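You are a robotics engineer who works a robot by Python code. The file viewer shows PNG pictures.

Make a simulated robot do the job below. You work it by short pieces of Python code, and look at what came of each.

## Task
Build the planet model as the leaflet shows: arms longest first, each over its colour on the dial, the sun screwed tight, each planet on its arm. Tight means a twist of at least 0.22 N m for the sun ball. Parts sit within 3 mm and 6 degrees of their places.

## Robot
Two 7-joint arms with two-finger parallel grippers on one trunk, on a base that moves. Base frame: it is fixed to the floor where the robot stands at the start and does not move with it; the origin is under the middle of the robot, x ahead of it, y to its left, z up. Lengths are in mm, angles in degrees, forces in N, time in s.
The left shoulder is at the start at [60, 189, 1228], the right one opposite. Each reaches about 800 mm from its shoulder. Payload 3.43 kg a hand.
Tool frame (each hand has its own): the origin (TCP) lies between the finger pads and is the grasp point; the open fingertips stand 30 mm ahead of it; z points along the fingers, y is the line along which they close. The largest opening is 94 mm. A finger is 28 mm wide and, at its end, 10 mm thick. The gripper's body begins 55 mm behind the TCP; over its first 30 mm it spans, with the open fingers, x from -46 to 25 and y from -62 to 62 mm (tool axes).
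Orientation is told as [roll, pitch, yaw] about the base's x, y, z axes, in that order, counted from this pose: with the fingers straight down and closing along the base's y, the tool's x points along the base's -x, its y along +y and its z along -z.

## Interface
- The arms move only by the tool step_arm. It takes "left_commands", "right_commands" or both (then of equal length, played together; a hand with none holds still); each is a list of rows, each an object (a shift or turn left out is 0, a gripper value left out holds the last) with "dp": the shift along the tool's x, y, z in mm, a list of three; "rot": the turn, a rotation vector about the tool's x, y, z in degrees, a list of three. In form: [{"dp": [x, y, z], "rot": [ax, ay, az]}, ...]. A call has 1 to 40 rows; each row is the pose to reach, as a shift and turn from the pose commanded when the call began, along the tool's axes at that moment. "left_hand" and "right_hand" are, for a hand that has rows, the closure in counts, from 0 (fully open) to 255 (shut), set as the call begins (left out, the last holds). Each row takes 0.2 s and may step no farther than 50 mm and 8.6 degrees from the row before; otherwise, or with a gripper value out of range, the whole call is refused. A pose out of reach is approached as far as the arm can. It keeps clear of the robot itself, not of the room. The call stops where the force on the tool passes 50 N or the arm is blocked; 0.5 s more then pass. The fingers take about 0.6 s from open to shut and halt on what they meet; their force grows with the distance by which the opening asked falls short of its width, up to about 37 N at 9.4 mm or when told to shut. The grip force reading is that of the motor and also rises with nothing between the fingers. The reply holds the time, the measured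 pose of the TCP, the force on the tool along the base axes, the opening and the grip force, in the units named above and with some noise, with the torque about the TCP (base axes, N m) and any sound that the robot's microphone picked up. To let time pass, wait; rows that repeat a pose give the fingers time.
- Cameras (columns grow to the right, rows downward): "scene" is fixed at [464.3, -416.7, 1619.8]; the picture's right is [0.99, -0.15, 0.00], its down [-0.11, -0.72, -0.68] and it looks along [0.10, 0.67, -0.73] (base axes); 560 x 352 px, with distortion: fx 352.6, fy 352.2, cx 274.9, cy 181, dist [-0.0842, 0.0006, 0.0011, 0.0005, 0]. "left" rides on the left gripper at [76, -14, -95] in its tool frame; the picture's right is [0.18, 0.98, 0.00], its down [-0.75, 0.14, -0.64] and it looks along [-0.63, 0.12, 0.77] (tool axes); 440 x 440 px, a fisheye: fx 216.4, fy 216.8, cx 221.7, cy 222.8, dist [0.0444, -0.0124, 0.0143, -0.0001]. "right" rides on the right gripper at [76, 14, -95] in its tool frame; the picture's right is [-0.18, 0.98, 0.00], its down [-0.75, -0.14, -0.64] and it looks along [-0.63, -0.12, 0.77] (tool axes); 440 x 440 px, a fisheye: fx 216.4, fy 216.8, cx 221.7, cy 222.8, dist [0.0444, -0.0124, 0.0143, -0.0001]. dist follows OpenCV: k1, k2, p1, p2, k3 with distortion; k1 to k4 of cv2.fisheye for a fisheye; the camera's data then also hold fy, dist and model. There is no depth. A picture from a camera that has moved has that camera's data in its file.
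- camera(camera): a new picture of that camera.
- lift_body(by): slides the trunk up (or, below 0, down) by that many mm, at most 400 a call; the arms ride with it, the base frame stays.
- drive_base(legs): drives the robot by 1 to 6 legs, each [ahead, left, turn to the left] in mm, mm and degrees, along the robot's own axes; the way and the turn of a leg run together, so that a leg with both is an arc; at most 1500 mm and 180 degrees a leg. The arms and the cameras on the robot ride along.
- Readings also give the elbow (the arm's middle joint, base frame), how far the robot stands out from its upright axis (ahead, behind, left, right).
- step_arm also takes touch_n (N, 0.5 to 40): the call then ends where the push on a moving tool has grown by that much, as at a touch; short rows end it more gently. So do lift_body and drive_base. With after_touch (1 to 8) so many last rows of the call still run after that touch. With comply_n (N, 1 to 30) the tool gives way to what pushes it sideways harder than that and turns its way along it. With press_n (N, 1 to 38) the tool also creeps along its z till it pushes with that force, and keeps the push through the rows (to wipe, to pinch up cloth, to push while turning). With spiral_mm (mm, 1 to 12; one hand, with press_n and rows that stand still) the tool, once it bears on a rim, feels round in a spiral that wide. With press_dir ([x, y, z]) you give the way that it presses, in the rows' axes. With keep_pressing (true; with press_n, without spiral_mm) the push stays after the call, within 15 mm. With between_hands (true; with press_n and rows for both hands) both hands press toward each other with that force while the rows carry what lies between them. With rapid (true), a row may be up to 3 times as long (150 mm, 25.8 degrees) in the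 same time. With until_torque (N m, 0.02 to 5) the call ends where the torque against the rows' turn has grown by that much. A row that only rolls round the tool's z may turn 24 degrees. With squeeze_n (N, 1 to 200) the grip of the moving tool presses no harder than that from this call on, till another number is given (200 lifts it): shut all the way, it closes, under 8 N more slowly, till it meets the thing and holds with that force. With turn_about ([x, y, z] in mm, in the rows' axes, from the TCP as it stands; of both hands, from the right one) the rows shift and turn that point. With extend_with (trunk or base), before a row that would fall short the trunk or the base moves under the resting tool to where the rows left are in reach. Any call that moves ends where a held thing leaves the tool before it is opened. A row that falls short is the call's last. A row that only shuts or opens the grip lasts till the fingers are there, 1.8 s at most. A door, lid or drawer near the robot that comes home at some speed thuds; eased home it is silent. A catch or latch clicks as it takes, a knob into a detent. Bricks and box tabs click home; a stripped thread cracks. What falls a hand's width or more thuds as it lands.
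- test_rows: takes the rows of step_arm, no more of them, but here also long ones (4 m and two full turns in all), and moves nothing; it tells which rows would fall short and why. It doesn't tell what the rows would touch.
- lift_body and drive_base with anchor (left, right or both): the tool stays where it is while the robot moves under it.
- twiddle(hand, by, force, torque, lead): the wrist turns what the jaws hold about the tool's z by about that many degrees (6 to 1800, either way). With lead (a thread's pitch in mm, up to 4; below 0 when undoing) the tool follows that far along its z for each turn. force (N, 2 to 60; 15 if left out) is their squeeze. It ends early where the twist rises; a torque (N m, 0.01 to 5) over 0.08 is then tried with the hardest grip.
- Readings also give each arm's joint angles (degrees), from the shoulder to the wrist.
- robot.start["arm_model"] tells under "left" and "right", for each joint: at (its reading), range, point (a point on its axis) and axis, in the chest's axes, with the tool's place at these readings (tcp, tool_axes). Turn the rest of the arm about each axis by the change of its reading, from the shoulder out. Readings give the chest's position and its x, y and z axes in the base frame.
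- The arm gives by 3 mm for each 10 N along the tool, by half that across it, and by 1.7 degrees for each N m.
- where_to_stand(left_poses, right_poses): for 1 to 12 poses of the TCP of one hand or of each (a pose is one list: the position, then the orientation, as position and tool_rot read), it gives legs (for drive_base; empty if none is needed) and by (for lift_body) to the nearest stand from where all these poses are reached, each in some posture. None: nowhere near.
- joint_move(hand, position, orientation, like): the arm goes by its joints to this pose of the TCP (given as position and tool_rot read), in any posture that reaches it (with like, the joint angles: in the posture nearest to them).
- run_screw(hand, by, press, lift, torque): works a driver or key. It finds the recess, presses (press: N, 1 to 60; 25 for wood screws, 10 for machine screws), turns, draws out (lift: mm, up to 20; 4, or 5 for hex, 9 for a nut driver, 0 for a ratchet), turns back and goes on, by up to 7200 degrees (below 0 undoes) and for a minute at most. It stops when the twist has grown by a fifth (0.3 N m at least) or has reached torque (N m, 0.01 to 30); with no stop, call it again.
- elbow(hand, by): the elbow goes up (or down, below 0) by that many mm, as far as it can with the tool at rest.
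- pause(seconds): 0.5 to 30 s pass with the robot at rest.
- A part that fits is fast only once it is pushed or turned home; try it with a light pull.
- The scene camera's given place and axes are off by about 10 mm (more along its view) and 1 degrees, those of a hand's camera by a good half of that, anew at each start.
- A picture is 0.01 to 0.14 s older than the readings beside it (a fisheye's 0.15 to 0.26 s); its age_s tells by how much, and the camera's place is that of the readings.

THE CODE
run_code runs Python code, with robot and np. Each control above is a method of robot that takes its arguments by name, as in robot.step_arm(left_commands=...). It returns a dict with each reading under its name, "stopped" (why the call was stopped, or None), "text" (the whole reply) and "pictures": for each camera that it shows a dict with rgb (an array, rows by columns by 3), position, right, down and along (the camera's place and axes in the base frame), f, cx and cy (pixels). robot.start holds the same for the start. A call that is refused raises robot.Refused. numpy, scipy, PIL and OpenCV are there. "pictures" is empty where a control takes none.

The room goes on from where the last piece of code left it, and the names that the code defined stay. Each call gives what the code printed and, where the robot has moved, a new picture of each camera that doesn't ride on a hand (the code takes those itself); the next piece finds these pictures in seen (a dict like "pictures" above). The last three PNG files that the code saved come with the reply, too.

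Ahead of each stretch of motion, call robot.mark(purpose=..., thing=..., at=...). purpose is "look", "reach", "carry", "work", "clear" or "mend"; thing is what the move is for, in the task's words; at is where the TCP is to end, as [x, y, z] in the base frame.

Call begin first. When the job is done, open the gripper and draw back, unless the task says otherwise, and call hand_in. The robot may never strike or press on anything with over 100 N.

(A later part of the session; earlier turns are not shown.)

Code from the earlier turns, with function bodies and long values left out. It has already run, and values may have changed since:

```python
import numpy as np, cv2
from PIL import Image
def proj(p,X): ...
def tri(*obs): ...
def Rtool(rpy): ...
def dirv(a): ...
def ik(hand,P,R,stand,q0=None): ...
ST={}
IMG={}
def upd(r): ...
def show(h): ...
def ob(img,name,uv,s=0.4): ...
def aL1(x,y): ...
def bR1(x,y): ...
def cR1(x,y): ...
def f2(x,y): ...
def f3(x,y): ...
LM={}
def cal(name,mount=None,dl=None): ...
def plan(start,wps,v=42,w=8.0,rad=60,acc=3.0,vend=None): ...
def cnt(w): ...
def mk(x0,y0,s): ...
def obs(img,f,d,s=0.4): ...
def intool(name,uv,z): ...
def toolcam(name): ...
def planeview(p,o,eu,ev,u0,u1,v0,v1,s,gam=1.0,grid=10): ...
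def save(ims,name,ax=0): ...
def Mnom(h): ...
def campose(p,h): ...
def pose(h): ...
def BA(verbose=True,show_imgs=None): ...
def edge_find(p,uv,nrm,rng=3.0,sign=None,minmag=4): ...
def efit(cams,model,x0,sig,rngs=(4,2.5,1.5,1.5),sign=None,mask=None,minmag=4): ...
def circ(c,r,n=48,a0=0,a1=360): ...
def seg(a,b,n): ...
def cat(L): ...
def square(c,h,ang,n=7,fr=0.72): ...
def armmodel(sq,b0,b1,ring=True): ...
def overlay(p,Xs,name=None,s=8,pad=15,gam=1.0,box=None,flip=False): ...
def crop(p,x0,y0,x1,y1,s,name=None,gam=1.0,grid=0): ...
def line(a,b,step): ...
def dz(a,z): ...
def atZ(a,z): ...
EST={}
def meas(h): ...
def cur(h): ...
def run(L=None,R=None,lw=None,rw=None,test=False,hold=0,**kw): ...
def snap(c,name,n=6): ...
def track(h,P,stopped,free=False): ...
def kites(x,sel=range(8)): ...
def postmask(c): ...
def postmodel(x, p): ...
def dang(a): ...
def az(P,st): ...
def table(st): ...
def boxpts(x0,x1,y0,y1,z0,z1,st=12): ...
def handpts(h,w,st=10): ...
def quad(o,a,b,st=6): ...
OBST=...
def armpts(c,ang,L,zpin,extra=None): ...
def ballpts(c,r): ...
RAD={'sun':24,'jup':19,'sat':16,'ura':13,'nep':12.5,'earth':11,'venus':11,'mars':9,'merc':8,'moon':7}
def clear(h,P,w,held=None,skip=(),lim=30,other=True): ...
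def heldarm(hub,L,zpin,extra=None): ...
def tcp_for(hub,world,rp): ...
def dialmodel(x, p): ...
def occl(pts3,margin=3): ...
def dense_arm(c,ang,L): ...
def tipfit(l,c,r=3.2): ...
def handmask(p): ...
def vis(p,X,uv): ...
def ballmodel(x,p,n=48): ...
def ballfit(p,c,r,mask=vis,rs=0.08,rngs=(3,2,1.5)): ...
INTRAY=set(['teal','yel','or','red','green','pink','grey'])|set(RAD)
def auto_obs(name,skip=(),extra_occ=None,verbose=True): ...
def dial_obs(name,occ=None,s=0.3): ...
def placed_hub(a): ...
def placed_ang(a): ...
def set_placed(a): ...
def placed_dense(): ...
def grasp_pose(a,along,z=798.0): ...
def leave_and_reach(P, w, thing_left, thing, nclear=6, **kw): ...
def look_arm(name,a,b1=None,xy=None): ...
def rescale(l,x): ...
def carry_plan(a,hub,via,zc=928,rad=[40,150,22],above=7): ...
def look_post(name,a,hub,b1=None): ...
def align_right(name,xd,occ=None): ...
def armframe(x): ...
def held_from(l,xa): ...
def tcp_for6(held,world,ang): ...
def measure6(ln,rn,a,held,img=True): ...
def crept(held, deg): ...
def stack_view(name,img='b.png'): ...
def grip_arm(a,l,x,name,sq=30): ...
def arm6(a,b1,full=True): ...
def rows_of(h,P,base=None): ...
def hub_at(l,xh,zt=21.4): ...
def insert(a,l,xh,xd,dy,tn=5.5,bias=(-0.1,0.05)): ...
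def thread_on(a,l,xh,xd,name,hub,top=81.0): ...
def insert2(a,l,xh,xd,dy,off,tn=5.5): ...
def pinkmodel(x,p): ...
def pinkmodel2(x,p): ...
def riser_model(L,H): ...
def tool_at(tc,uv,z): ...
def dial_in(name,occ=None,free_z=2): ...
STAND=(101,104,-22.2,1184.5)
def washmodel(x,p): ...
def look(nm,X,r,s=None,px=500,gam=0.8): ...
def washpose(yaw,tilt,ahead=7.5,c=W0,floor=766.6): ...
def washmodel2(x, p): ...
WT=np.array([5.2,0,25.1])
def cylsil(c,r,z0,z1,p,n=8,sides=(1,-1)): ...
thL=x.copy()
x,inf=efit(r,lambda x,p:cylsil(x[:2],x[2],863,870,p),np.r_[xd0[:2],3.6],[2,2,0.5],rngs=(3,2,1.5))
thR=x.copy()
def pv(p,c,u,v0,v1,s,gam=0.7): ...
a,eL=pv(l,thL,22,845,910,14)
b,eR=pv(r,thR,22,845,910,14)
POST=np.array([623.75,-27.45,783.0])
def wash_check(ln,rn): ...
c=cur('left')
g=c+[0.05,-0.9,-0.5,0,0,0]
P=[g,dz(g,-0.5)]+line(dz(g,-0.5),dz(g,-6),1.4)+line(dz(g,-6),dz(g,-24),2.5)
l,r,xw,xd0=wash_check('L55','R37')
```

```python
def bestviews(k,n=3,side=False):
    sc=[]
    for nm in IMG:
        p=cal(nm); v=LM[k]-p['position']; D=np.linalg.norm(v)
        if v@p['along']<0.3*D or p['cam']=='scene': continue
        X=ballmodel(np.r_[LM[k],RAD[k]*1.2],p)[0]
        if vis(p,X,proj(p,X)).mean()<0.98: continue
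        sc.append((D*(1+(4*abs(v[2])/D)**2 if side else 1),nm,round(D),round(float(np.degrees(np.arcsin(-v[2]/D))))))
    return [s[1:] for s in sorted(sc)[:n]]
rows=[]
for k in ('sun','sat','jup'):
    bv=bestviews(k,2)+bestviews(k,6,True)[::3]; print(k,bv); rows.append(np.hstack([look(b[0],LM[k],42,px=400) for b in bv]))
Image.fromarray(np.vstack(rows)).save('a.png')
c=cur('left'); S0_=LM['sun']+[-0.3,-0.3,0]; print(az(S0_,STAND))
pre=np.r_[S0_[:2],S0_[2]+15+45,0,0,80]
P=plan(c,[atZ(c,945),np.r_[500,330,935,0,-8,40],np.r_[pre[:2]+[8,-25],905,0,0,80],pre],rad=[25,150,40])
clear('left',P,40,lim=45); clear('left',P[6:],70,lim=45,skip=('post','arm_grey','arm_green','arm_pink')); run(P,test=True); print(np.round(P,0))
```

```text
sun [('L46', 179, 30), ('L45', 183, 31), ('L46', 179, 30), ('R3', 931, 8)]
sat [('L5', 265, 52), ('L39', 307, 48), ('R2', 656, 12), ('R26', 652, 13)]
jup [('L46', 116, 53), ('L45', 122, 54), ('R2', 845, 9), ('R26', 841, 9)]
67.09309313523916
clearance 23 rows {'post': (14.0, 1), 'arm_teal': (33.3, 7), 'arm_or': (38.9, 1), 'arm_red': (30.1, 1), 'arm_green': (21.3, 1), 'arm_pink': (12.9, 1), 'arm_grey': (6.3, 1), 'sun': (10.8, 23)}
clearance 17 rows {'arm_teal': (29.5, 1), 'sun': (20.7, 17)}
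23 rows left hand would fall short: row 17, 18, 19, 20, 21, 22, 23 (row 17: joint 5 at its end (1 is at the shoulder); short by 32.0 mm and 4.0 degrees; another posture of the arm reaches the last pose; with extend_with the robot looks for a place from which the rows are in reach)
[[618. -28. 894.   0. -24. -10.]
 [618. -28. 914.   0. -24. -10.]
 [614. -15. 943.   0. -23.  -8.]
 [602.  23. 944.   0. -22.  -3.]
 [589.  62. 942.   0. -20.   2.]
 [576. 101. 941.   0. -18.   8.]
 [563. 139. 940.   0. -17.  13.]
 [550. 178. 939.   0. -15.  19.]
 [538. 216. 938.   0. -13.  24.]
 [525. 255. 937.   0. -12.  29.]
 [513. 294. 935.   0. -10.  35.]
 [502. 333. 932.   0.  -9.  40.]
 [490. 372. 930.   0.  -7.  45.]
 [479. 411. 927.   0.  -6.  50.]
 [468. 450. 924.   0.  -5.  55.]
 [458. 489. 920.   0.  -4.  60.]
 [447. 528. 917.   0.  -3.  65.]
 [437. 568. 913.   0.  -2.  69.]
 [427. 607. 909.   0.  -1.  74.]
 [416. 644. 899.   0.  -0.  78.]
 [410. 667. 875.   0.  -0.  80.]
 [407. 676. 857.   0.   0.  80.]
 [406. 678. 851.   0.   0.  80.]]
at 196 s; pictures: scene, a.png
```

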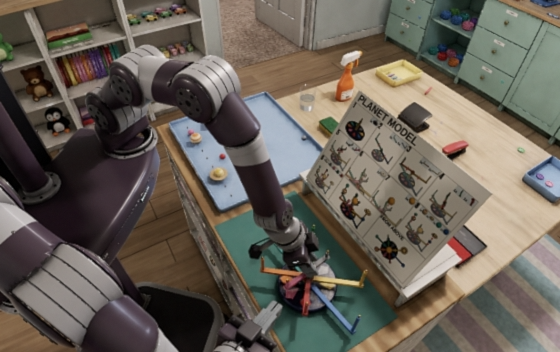

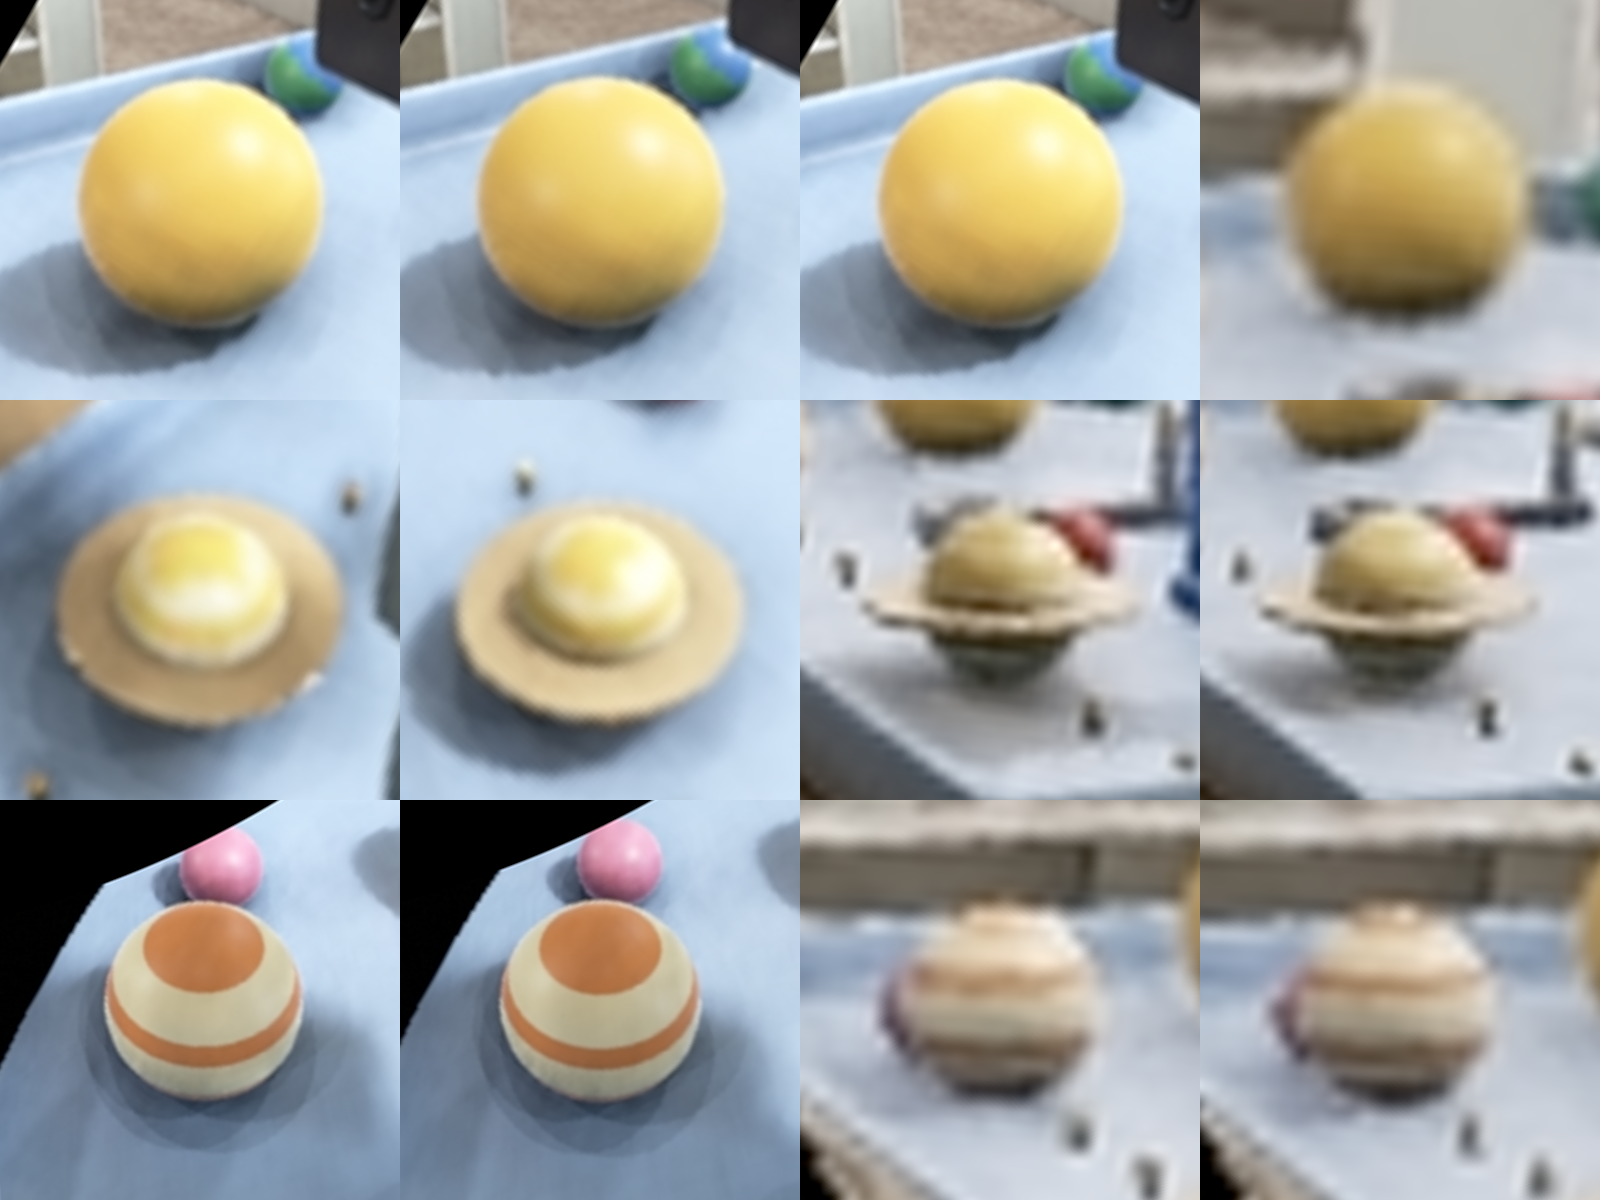

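```python
def simq(h,P,q0=None,stand=None):
    q=np.array(ST[h+'_joint angles'] if q0 is None else q0,float); out=[]; prev=EST[h]
    st=stand or (ST['chest position'][0],ST['chest position'][1],ST['robot x, y, heading'][2],ST['chest position'][2])
    for x in P:
        for t in (0.25,0.5,0.75,1):
            y=prev+(x-prev)*t; q,e,a=ik(h,y[:3],Rtool(y[3:]),st,q)
        prev=x; out.append(np.r_[q,e])
    return np.array(out)
for name,w in dict(A=[atZ(c,945),np.r_[575,250,945,0,-22,0],np.r_[480,480,925,0,-6,45],np.r_[pre[:2]+[8,-25],905,0,0,80],pre],
                   B=[atZ(c,945),np.r_[610,250,945,0,-24,2],np.r_[500,500,925,0,-8,45],np.r_[pre[:2]+[8,-25],905,0,0,80],pre],
                   C=[atZ(c,945),np.r_[590,170,945,0,-22,-10],np.r_[pre[:2]+[8,-25],905,0,0,80],pre]).items():
    P=plan(c,w,rad=[25]+[120]*(len(w)-3)+[40]); print(name); run(P,test=True); print(np.round(simq('left',P)[::2]).astype(int))
```

```text
A
23 rows left hand would fall short: row 17, 18, 19, 20, 21, 22, 23 (row 17: joint 5 at its end (1 is at the shoulder); short by 42.0 mm and 8.0 degrees; another posture of the arm reaches the last pose; with extend_with the robot looks for a place from which the rows are in reach)
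[[ -19   49   19   91   92  -12  -64    0]
 [ -18   44   10  102  103  -12  -75    0]
 [  -9   25   36   99   80  -10  -57    0]
 [   2    8   58   95   68   -7  -53    0]
 [  15   -2   68   95   62   -4  -54    0]
 [  30   -2   66   99   60   -1  -56    0]
 [  45    9   52  107   60   -1  -57    0]
 [  59   32   20  121   62   -1  -58    0]
 [  71   53  -12  128  162   -6 -155    1]
 [  80   58  -12  116  162  -15 -149    3]
 [  85   67  -12  102  162  -21 -146    5]
 [  86   72  -12   98  162  -21 -148    5]]
B
23 rows left hand would fall short: row 16, 17, 18, 19, 20, 21, 22, 23 (row 16: joint 5 at its end (1 is at the shoulder); short by 3.0 mm and 1.0 degrees; another posture of the arm reaches the last pose; with extend_with the robot looks for a place from which the rows are in reach)
[[ -19   49   19   91   93  -12  -64    0]
 [ -18   44   10  102  103  -12  -75    0]
 [  -8   26   35   98   80  -10  -58    0]
 [   4   12   55   93   68   -7  -53    0]
 [  17    4   64   92   63   -4  -54    0]
 [  31    4   62   96   61   -2  -56    0]
 [  44   14   48  104   62   -1  -58    0]
 [  58   37   13  120   64   -1  -60    0]
 [  70   54  -12  126  162   -7 -155    1]
 [  79   58  -12  115  162  -16 -149    3]
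 [  85   67  -12  103  162  -21 -146    5]
 [  86   72  -12   98  162  -21 -148    5]]
C
23 rows left hand would fall short: row 17, 18, 19, 20, 21, 22, 23 (row 17: joint 5 at its end (1 is at the shoulder); short by 13.0 mm and 2.0 degrees; another posture of the arm reaches the last pose; with extend_with the robot looks for a place from which the rows are in reach)
[[ -19   49   19   91   92  -12  -64    0]
 [ -18   44   10  102  103  -12  -75    0]
 [  -9   24   38   98   79   -8  -60    0]
 [   3    8   58   95   69   -5  -58    0]
 [  15    0   65   97   67   -3  -59    0]
 [  29    0   64  101   67   -2  -59    0]
 [  44    8   55  105   67   -2  -60    0]
 [  59   25   33  114   68   -1  -62    0]
 [  71   53  -12  129  162   -4 -154    0]
 [  80   58  -12  116  162  -15 -149    3]
 [  85   67  -12  102  162  -21 -146    5]
 [  86   72  -12   98  162  -21 -148    5]]
at 196 s; pictures: scene
```

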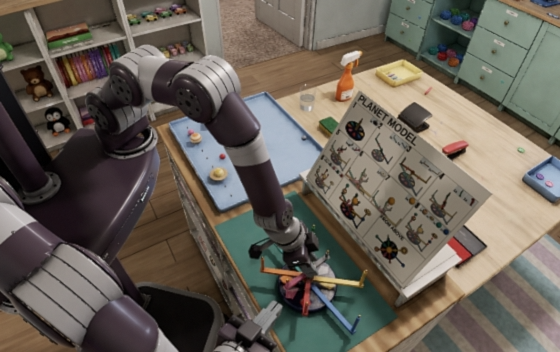

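```python
pre=np.r_[S0_[:2],S0_[2]+15+45,0,0,40]
for name,w in dict(A=[atZ(c,945),np.r_[585,170,945,0,-24,-25],np.r_[490,450,925,0,-14,0],np.r_[pre[:2]+[8,-25],905,0,0,40],pre],
                   B=[atZ(c,945),np.r_[585,170,945,0,-20,-15],np.r_[490,450,925,0,-14,0],np.r_[pre[:2]+[8,-25],905,0,0,40],pre],
                   C=[atZ(c,945),np.r_[510,380,935,0,-20,-10],np.r_[pre[:2]+[8,-25],905,0,0,40],pre]).items():
    P=plan(c,w,rad=[25]+[120]*(len(w)-3)+[40]); print(name); run(P,test=True); print(np.round(simq('left',P)[::2]).astype(int)); globals()['P'+name]=P
```

```text
A
23 rows every row is in reach
[[-19  49  19  91  92 -12 -64   0]
 [-18  44  11 102 101 -11 -74   0]
 [ -7  17  49  92  73  -5 -61   0]
 [  6  -4  75  85  63   2 -67   0]
 [ 21 -15  84  85  59   8 -75   0]
 [ 36 -16  84  89  58  10 -83   0]
 [ 52 -10  79  90  51  12 -85   0]
 [ 65   3  67  91  41  12 -79   0]
 [ 75  21  47  94  22  13 -57   0]
 [ 83  33  36  85   4  23 -33   0]
 [ 88  47  31  71   0  31 -26   0]
 [ 89  53  29  66   0  31 -27   0]]
B
23 rows every row is in reach
[[-19  49  19  91  92 -12 -64   0]
 [-18  45  10 102 103 -12 -76   0]
 [ -8  24  37  99  80  -7 -64   0]
 [  4   8  58  95  70  -2 -66   0]
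 [ 18  -4  70  94  65   3 -72   0]
 [ 34  -9  75  94  60   7 -79   0]
 [ 51  -6  74  93  53  10 -84   0]
 [ 64   6  63  94  44  11 -81   0]
 [ 75  24  41  98  25  12 -60   0]
 [ 83  37  29  90   4  22 -33   0]
 [ 88  50  24  76   0  30 -26   0]
 [ 89  56  23  71   0  30 -27   0]]
C
23 rows every row is in reach
[[ -19   49   19   91   92  -12  -64    0]
 [ -18   44   10  102  102  -12  -75    0]
 [ -10   21   42   97   77   -9  -57    0]
 [   2    1   67   92   64   -4  -54    0]
 [  17  -16   84   90   63    2  -67    0]
 [  35  -15   81   95   89    8 -111    0]
 [  52   -7   73   97   80   11 -114    0]
 [  66    9   56  101   71   10 -109    0]
 [  75   37   16  115   51    7  -86    0]
 [  83   53   -3  110    5   17  -34    0]
 [  88   65   -6   95    0   26  -26    0]
 [  89   70   -6   90    0   27  -27    0]]
at 196 s; pictures: scene
```

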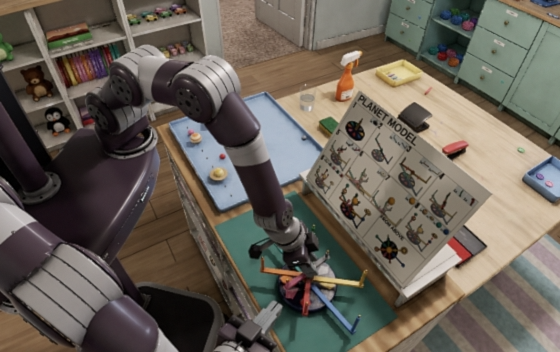

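```python
OBST['washer']=np.vstack([circ(POST+[0,0,79],14.5,24)[0]])
clear('left',PB,66,lim=40)
r=leave_and_reach(PB,66,'washer','sun ball')
l=snap('left','L56'); rr=snap('right','R38')
cc,rad,inf=ballfit(l,S0_,25.4); print(cc,rad,inf['mad'],inf['inl'])
overlay(l,ballmodel(np.r_[cc,rad],l)[0],'a.png',4,70,0.8)
crop(np.asarray(rr['rgb'])[::-1,::-1],185,305,255,385,12,'b.png',0.7);
```

```text
clearance 23 rows {'post': (25.0, 1), 'arm_teal': (38.8, 7), 'arm_red': (32.9, 1), 'arm_green': (24.0, 1), 'arm_pink': (21.9, 1), 'arm_grey': (18.8, 1), 'sun': (19.3, 23), 'washer': (17.7, 1)}
L t 196.6 est [618.59 -27.69 887.13   0.19 -24.07 -10.23] meas-aim [ 0.43 -0.18 -0.51  0.1  -0.05 -0.13] F [0.8, -1.3, -0.4] M [0.02, -0.04, 0.0] w 66.5 ff 0.1 q [-19  48  21  90  90 -12 -62] chest z 1185.7
    ['left_mean force: [0.11, -0.41, 0.14]', 'right_mean force: [-0.17, -0.36, -0.13]', "left joints allow a turn about the tool's z of: [120.0, -300.0]"]
L t 202.2 est [404.02 677.92 849.37   0.01   0.19  40.18] meas-aim [-2.38 -0.46 -1.53  0.01  0.32  0.31] F [-0.4, 0.4, -0.1] M [-0.01, 0.03, 0.0] w 66.5 ff 0.1 q [ 90  53  29  68   0  31 -27] chest z 1184.5
    ["left joints allow a turn about the tool's z of: [140.0, -200.0]"]
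[405.49 678.57 790.63] 25.4198001770018 0.14 0.79
at 202 s; pictures: scene, a.png, b.png
```

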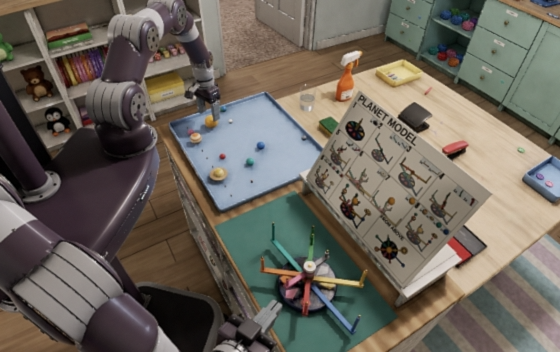

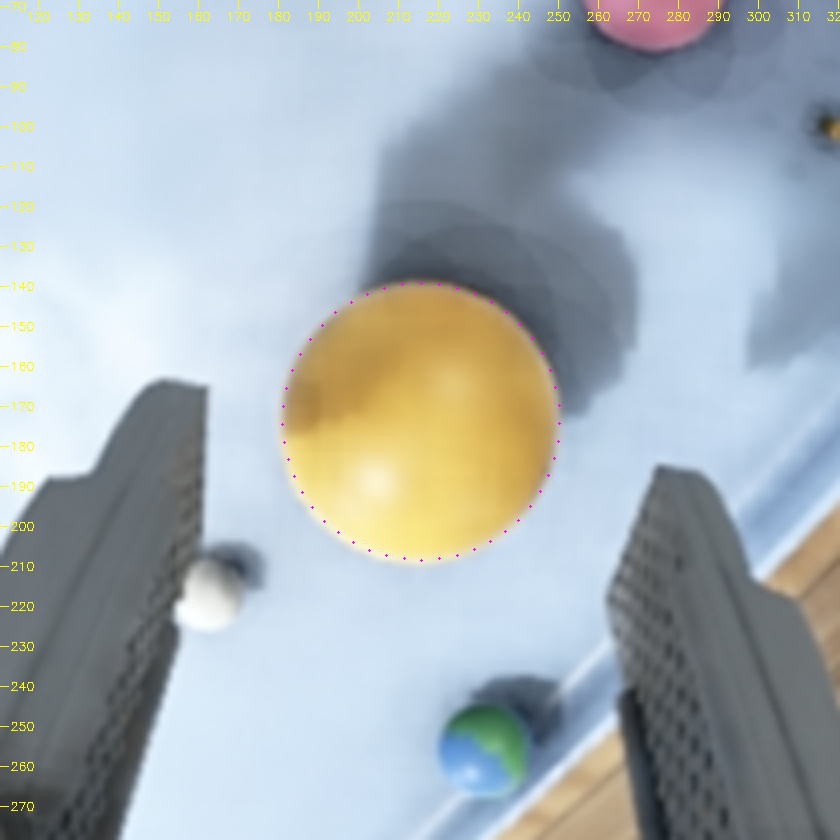

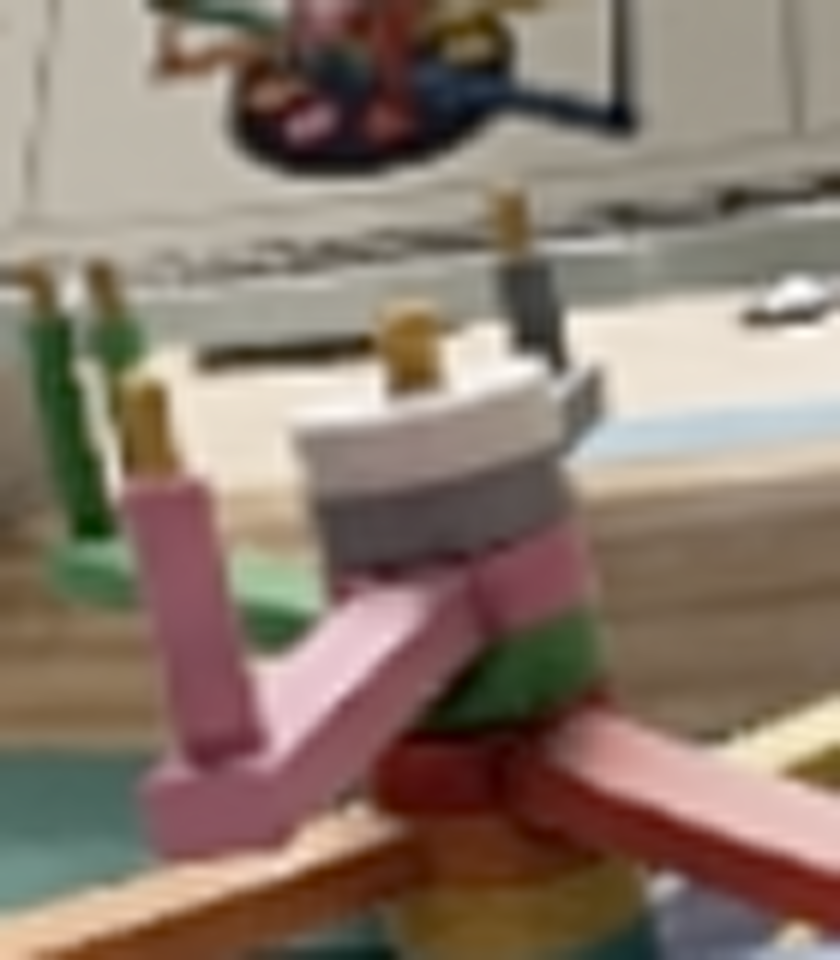

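```python
c=cur('left'); g=np.r_[cc[:2],cc[2]+15,0,0,40]
robot.mark(purpose='reach',thing='sun ball',at=[float(v) for v in g[:3]])
run(plan(c,[g],v=20),hold=1)
l2=snap('left','L57'); c2,rad2,inf=ballfit(l2,cc,25.4); print(c2,rad2,inf['mad'],inf['inl'],inf['n'])
X,e=tri((l,proj(l,cc)[0]),(l2,proj(l2,c2)[0])); print('tri',X,e)
x,inf=efit([l,l2],ballmodel,np.r_[cc,25.4],[3,3,3,1],mask=vis); print('joint',x,inf['mad'],'tool',l2['Rt'].T@(x[:3]-l2['tcp']))
print('tool',l2['Rt'].T@(c2-l2['tcp']))
overlay(l2,ballmodel(np.r_[c2,rad2],l2)[0],'a.png',5,30,0.8)
```

```text
L t 203.9 est [405.88 678.55 805.11  -0.06  -0.15  39.89] meas-aim [ 0.75 -0.03 -1.02 -0.1  -0.25 -0.18] F [0.5, 0.0, 0.3] M [0.01, -0.04, -0.01] w 66.5 ff 0.1 q [ 90  60  29  63   0  28 -28] chest z 1184.5
    ["left joints allow a turn about the tool's z of: [140.0, -200.0]"]
[405.11 679.97 791.22] 25.179768307606313 0.12 0.88 43
tri [403.08 676.74 796.3 ] [0.57 0.57]
joint [404.65 677.75 792.92  25.03] 0.23 tool [ 1.49  0.19 12.19]
tool [-0.28  1.59 13.89]
at 204 s; pictures: scene, a.png
```

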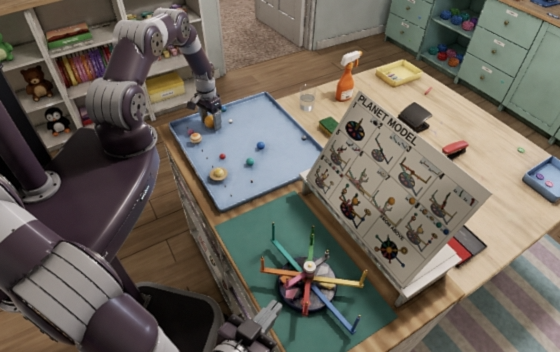

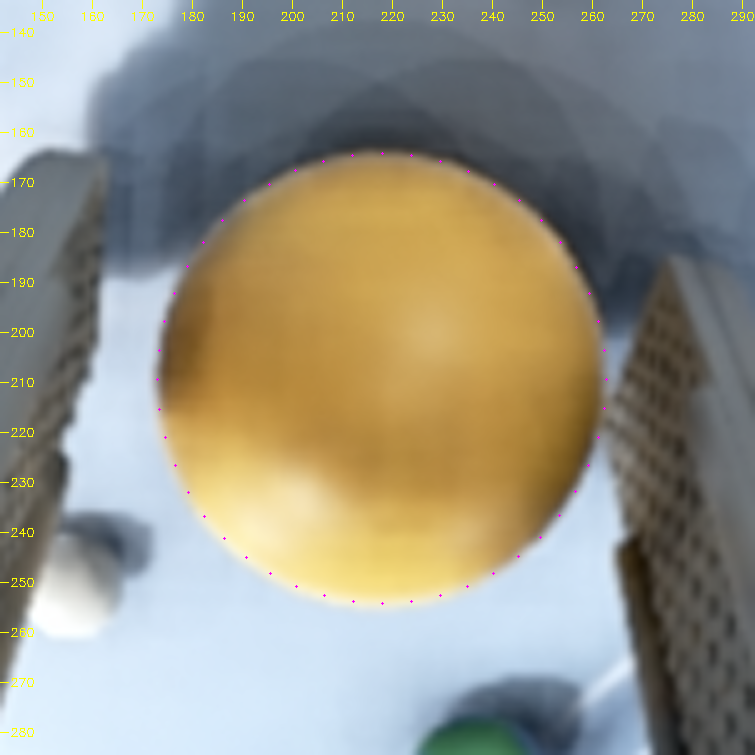

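```python
c=cur('left'); g=c.copy(); g[:3]+=1.5*dirv(130); g[3:]=[0,0,40]
run([g]); r=run([cur('left')],lw=0,hold=2,squeeze_n=30)
l3=snap('left','L58'); c3,rad3,inf=ballfit(l3,c2,25.4); print(c3,rad3,inf['mad'],inf['inl'],inf['n'],'tool',l3['Rt'].T@(c3-l3['tcp']))
overlay(l3,ballmodel(np.r_[c3,rad3],l3)[0],'a.png',5,30,0.8)
```

```text
L t 204.3 est [404.88 679.42 804.99  -0.02  -0.07  39.94] meas-aim [-0.11 -0.82 -0.33 -0.07 -0.22 -0.19] F [-0.2, 0.5, 0.6] M [0.0, -0.01, -0.02] w 66.5 ff 0.1 q [ 90  60  29  63   0  28 -28] chest z 1184.5
    ["left joints allow a turn about the tool's z of: [140.0, -200.0]"]
L t 205.7 est [404.9  679.58 805.1    0.06   0.01  39.9 ] meas-aim [ 0.1   0.63  0.4   0.27  0.27 -0.15] F [0.5, -1.0, -0.4] M [-0.01, -0.02, -0.03] w 49.4 ff 29.0 q [ 90  61  28  62   0  29 -27] chest z 1184.5
    ['left_mean force: [-0.11, -0.16, 0.35]', 'right_mean force: [0.01, -0.08, 0.05]', "left joints allow a turn about the tool's z of: [140.0, -200.0]"]
[405.47 679.96 791.39] 25.301796409183318 0.19 0.97 29 tool [-0.68 -0.09 13.7 ]
at 206 s; pictures: scene, a.png
```

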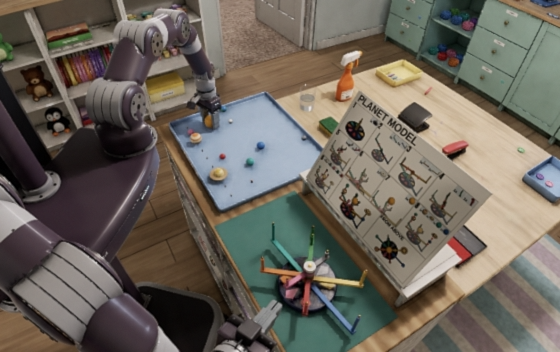

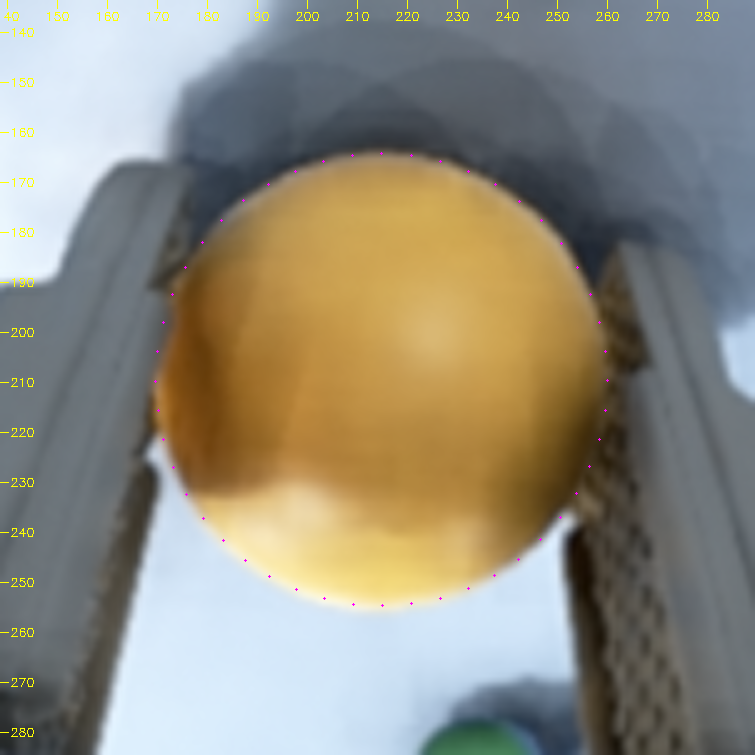

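```python
SC=np.array([-0.6,-0.1,13.7]); POST=np.array([623.6,-27.9,783.0]); TIP=POST+[0,0,89.8]
c=cur('left'); pre=tcp_for(SC,TIP+[0,0,24.2+6],[0,0,124])
P=plan(c,[dz(c,80),np.r_[545,230,952,0,0,95],np.r_[pre[:2]+[-4,14],955,0,0,124],pre],rad=[45,150,30])
OBST.pop('sun',None); INTRAY.discard('sun')
cl=clear('left',P,50,ballpts(SC,25.4),lim=45); t=run(P,test=True)
if 'every row' in t['text']:
    robot.mark(purpose='carry',thing='sun ball',at=[float(v) for v in pre[:3]-[0,0,17]])
    run(P,hold=1)
    l=snap('left','L59'); rr=snap('right','R39')
    cs,rs,inf=ballfit(l,l['tcp']+l['Rt']@SC,25.3); print(cs,rs,inf['mad'],'tool',l['Rt'].T@(cs-l['tcp']))
    xd0,_=dial_in('L59',free_z=0); xd,_=dial_in('L59',free_z=2); r=align_right('R39',xd0)
    a,eL=pv(l,xd0,35,820,940,8); b,eR=pv(r,xd0,35,820,940,8); save([a,b],'a.png',1); print(eL,eR)
    crop(l,0,0,440,440,2,'b.png',0.8)
```

```text
clearance 23 rows {'post': (8.5, 23), 'arm_teal': (44.3, 18), 'arm_green': (41.8, 23), 'arm_pink': (33.0, 23), 'arm_grey': (20.0, 23), 'moon': (43.6, 1), 'washer': (18.0, 23)}
23 rows every row is in reach
L t 211.3 est [625.65 -27.25 917.61   0.06   0.01 124.13] meas-aim [1.86 1.25 0.94 0.1  0.02 0.21] F [0.8, 0.1, -0.8] M [0.0, -0.01, -0.01] w 49.4 ff 29.3 q [-13  49  23  66   0  41 160] chest z 1183.6
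    ["left joints allow a turn about the tool's z of: [330.0, -10.0]"]
[625.19 -26.77 903.97] 25.27817972786303 0.18 tool [-0.66  0.1  13.64]
dial L59 [624.58 -27.98 783.   -62.52] 73 0.09 0.96
dial L59 [624.69 -28.09 783.55 -62.52] 73 0.09 0.97
dial R [623.59 -26.26 784.16 -62.32] 81 0.1
[ 0.73  0.69 -0.  ] [ 0.72 -0.7   0.  ]
at 211 s; pictures: scene, a.png, b.png
```

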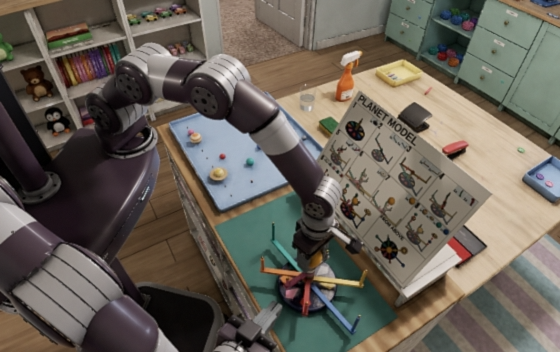

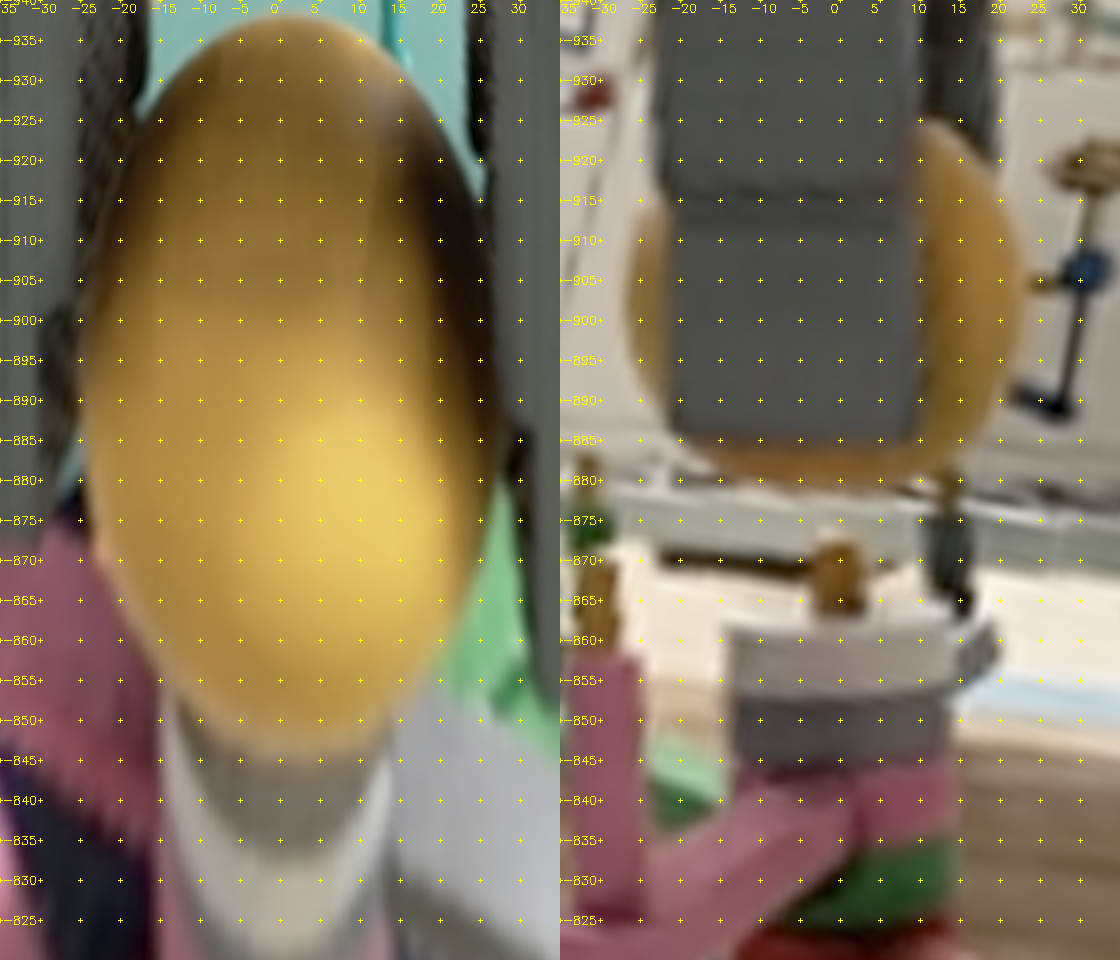

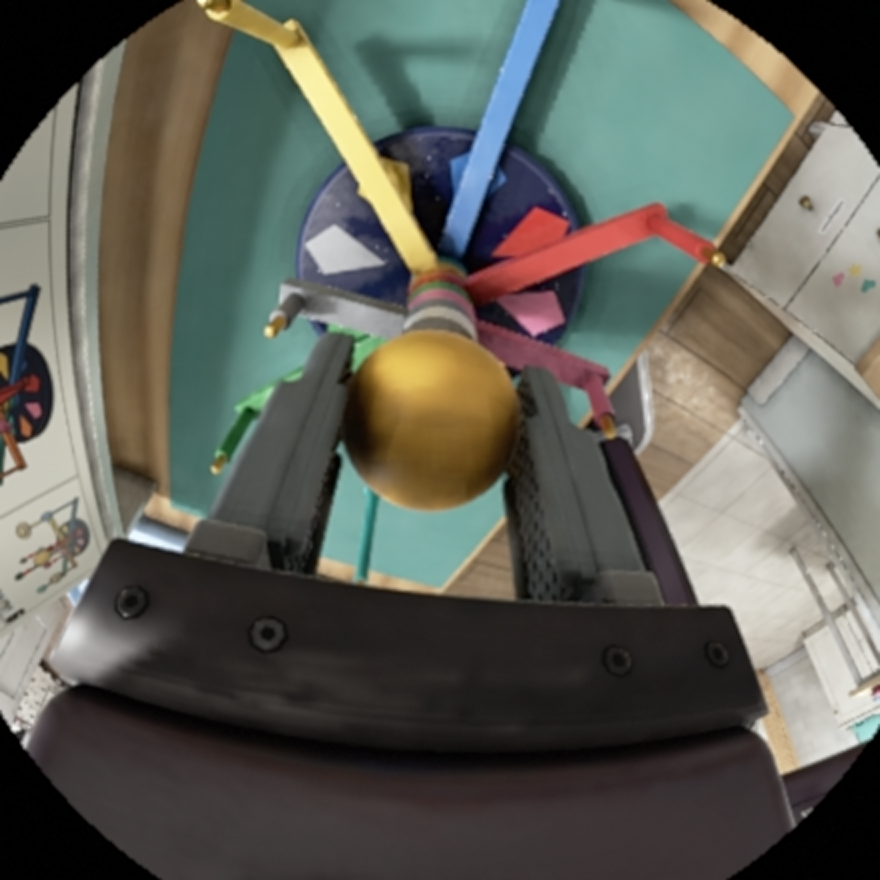

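```python
def arcs(x,p,rs):
    X,T=ballmodel(x,p,120); v=x[:3]-p['position']; e=np.cross(v,[0,0,1.]); e/=np.linalg.norm(e); up=np.cross(e,v); up/=np.linalg.norm(up)
    a=np.degrees(np.arctan2((X-x[:3])@up,(X-x[:3])@e)); m=np.zeros(len(a),bool)
    for a0,a1 in rs: m|=((a-a0)%360)<(a1-a0)
    return m
r=align_right('R39',xd0)
x,inf=efit(r,lambda x,p:cylsil(x[:2],x[2],864,870,p),np.r_[xd0[:2],3.6],[2,2,0.5],rngs=(3,2,1.5)); print('thread R',(x[:2]-xd0[:2])@eR[:2],x[2],inf['mad'])
x,inf=efit(r,lambda x,p:cylsil(x[:2],x[2],855,861,p),np.r_[xd0[:2],14.5],[2,2,0.5],rngs=(3,2,1.5)); print('washer R',(x[:2]-xd0[:2])@eR[:2],x[2],inf['mad'])
x,inf=efit(l,lambda x,p:cylsil(x[:2],x[2],848,860,p),np.r_[xd0[:2],14.4],[2,2,0.5],rngs=(3,2,1.5)); print('washer L',(x[:2]-xd0[:2])@eL[:2],x[2],inf['mad'])
mR=arcs(np.r_[cs,25.3],r,[(-55,52),(160,210)])
def sunm(x,p):
    if p['cam']=='right':
        X,T=ballmodel(np.r_[x[:3],x[3]+x[4]],p,120); return X[mR],T[mR]
    return ballmodel(x[:4],p)
x,inf=efit([l,r],sunm,np.r_[cs,25.3,0],[3,3,3,1,0.5],mask=lambda p,X,uv:vis(p,X,uv) if p['cam']=='left' else np.ones(len(X),bool)); print(x,inf['n'],inf['mad'],inf['inl'],'tool',l['Rt'].T@(x[:3]-l['tcp']),'off',x[:2]-xd0[:2],(x[:2]-xd0[:2])@eL[:2],(x[:2]-xd0[:2])@eR[:2])
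xs=x.copy()
overlay(r,np.vstack([sunm(x,r)[0],circ(np.r_[xd0[:2],872.8],3.3,10)[0]]),'a.png',12,10,0.7,flip=True)
```

```text
dial R [623.59 -26.26 784.16 -62.32] 81 0.1
thread R -0.16042553255323672 3.5704916024319453 0.06
washer R 0.08165660446149106 14.537964098700884 0.1
washer L -0.3498804124881572 14.366275556267087 0.13
[624.28 -25.7  902.26  25.71  -0.62] 79 0.19 0.8 tool [-2.05  0.25 15.35] off [-0.31  2.28] 1.3442597417149522 -1.8090294915255496
at 211 s; pictures: a.png
```

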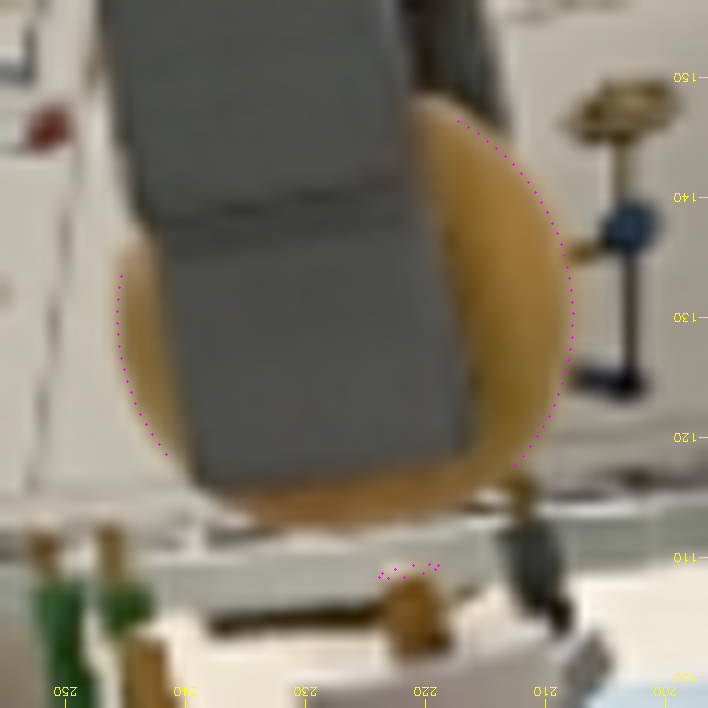

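```python
SC=np.array([-2.1,0.1,15.3])
def sun_check(ln,rn,img=True):
    l=snap('left',ln); snap('right',rn); c0=l['tcp']+l['Rt']@SC
    xd0,_=dial_in(ln,free_z=0); r=align_right(rn,xd0)
    cs,rs,inf=ballfit(l,c0,25.7); print('sun L',cs,rs,inf['mad'],'tool',l['Rt'].T@(cs-l['tcp']),'off',cs[:2]-xd0[:2])
    m=arcs(np.r_[cs,25.3],r,[(-50,50),(160,205)])
    x,inf=efit(r,lambda x,p:[a[m] for a in ballmodel(x,p,120)],np.r_[cs,25.1],[2,2,2,0.3]); 
    a,eL=pv(l,xd0,35,820,940,8); b,eR=pv(r,xd0,35,820,940,8); save([a,b],'a.png',1)
    print('lat L',(cs[:2]-xd0[:2])@eL[:2],eL,'lat R',(x[:2]-xd0[:2])@eR[:2],eR,'z R',x[2],x[3],inf['mad']); return l,r,cs,xd0
c=cur('left'); g=c+[0.2,-2.2,-3.5,0,0,0]; g[3:]=[0,0,124]
run(line(c,g,2.5),hold=1)
l,r,cs,xd0=sun_check('L60','R40')
```

```text
L t 212.0 est [626.13 -28.89 914.25   0.03  -0.01 124.07] meas-aim [ 0.57  1.13  0.29  0.11 -0.05  0.23] F [-0.4, 0.1, -1.1] M [0.01, -0.02, 0.0] w 49.4 ff 29.1 q [-13  50  23  66   0  41 160] chest z 1183.6
    ["left joints allow a turn about the tool's z of: [330.0, -10.0]"]
dial L60 [624.53 -29.74 783.   -62.57] 74 0.1 0.97
dial R [623.44 -26.2  784.25 -62.28] 81 0.11
sun L [624.76 -27.42 898.88] 25.70516919756839 0.18 tool [-1.98  0.3  15.37] off [0.23 2.32]
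lat L 1.7674258023734402 [ 0.72  0.69 -0.  ] lat R -1.4869411338016125 [ 0.72 -0.7   0.  ] z R 899.8231707490755 25.079465073943567 0.15
at 212 s; pictures: scene, a.png
```

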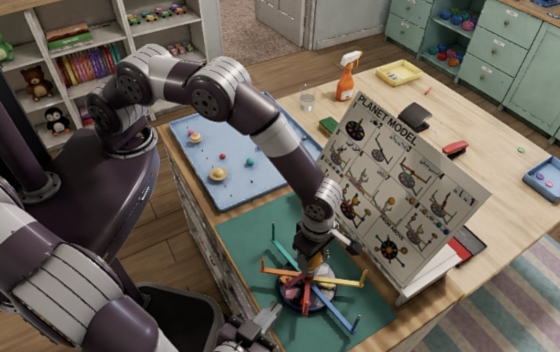

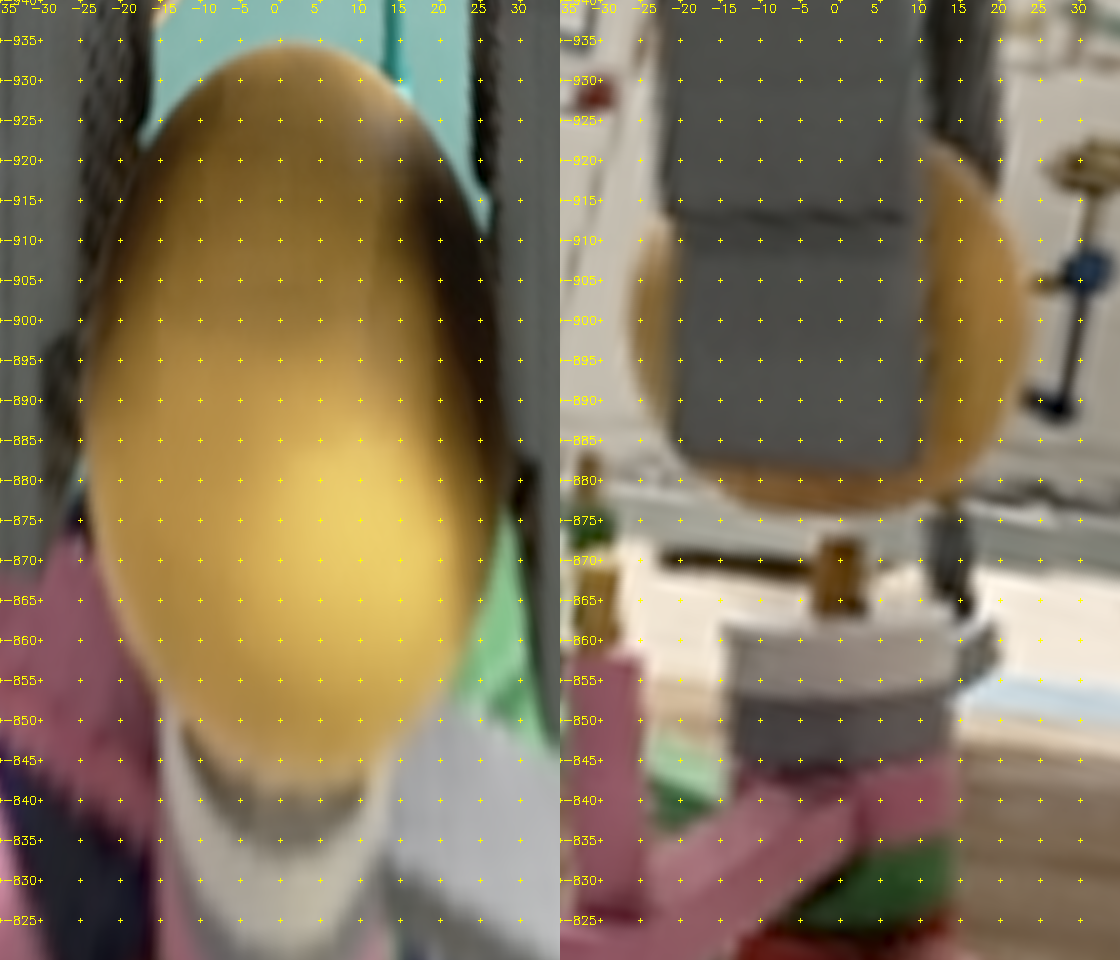

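```python
c=cur('left'); g=c+[-0.2,-2.1,-0.5,0,0,0]; g[3:]=[0,0,124]
run([g],hold=1)
l,r,cs,xd0=sun_check('L61','R41')
```

```text
L t 212.6 est [626.2  -31.02 913.36   0.03   0.   124.08] meas-aim [ 0.81 -0.1  -1.17  0.12  0.    0.25] F [0.2, -0.2, -0.7] M [0.01, -0.05, -0.04] w 49.4 ff 29.6 q [-13  50  23  66   0  41 160] chest z 1183.6
    ["left joints allow a turn about the tool's z of: [330.0, -10.0]"]
dial L61 [624.84 -29.65 783.   -62.55] 73 0.15 0.97
dial R [623.58 -26.31 784.17 -62.34] 81 0.1
sun L [624.84 -29.53 898.  ] 25.688675410554175 0.14 tool [-1.99  0.28 15.36] off [0.01 0.12]
lat L 0.08742883169246242 [ 0.74  0.67 -0.  ] lat R -0.2956166026780529 [ 0.72 -0.7   0.  ] z R 897.8878050161496 24.995397084566836 0.13
at 213 s; pictures: scene, a.png
```

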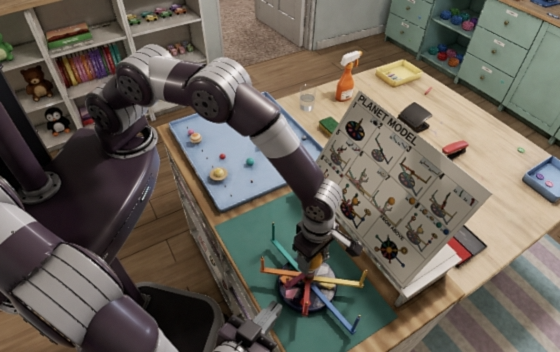

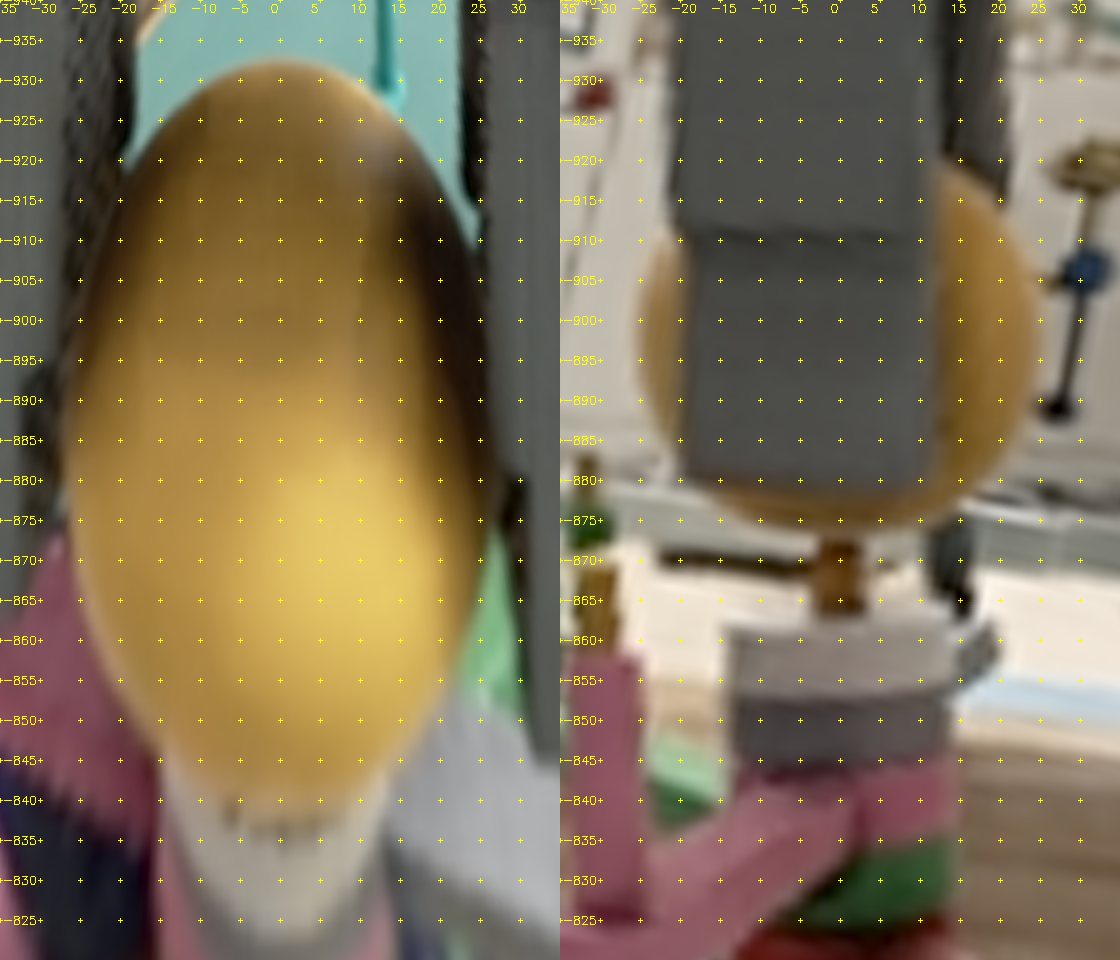

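```python
c=cur('left')
r=run(line(c,dz(c,-13),1.3),touch_n=3)
l,r,cs,xd0=sun_check('L62','R42')
```

```text
L t 214.8 est [626.01 -31.06 904.51   0.03  -0.03 124.13] meas-aim [-0.63 -0.14  4.16 -0.01 -0.09  0.13] F [-1.7, 2.7, 0.5] M [0.04, 0.01, 0.02] w 49.4 ff 29.2 q [-13  52  23  65   0  41 160] chest z 1183.6
    ["left joints allow a turn about the tool's z of: [330.0, -10.0]", "stopped in row 8 (left hand): the force on the tool changed by as much as was asked; the commanded pose now lies on the row's line, as far along as the tool got"]
dial L62 [625.15 -29.55 783.   -62.41] 75 0.09 0.96
dial R [623.73 -26.51 784.04 -62.24] 82 0.11
sun L [624.73 -29.54 889.13] 25.733776198615686 0.1 tool [-1.97  0.2  15.38] off [-0.43  0.01]
lat L -0.3130477245865351 [ 0.74  0.67 -0.  ] lat R -0.1456212096855451 [ 0.72 -0.7   0.  ] z R 890.772146510355 25.098280776316063 0.24
at 215 s; pictures: scene, a.png
```

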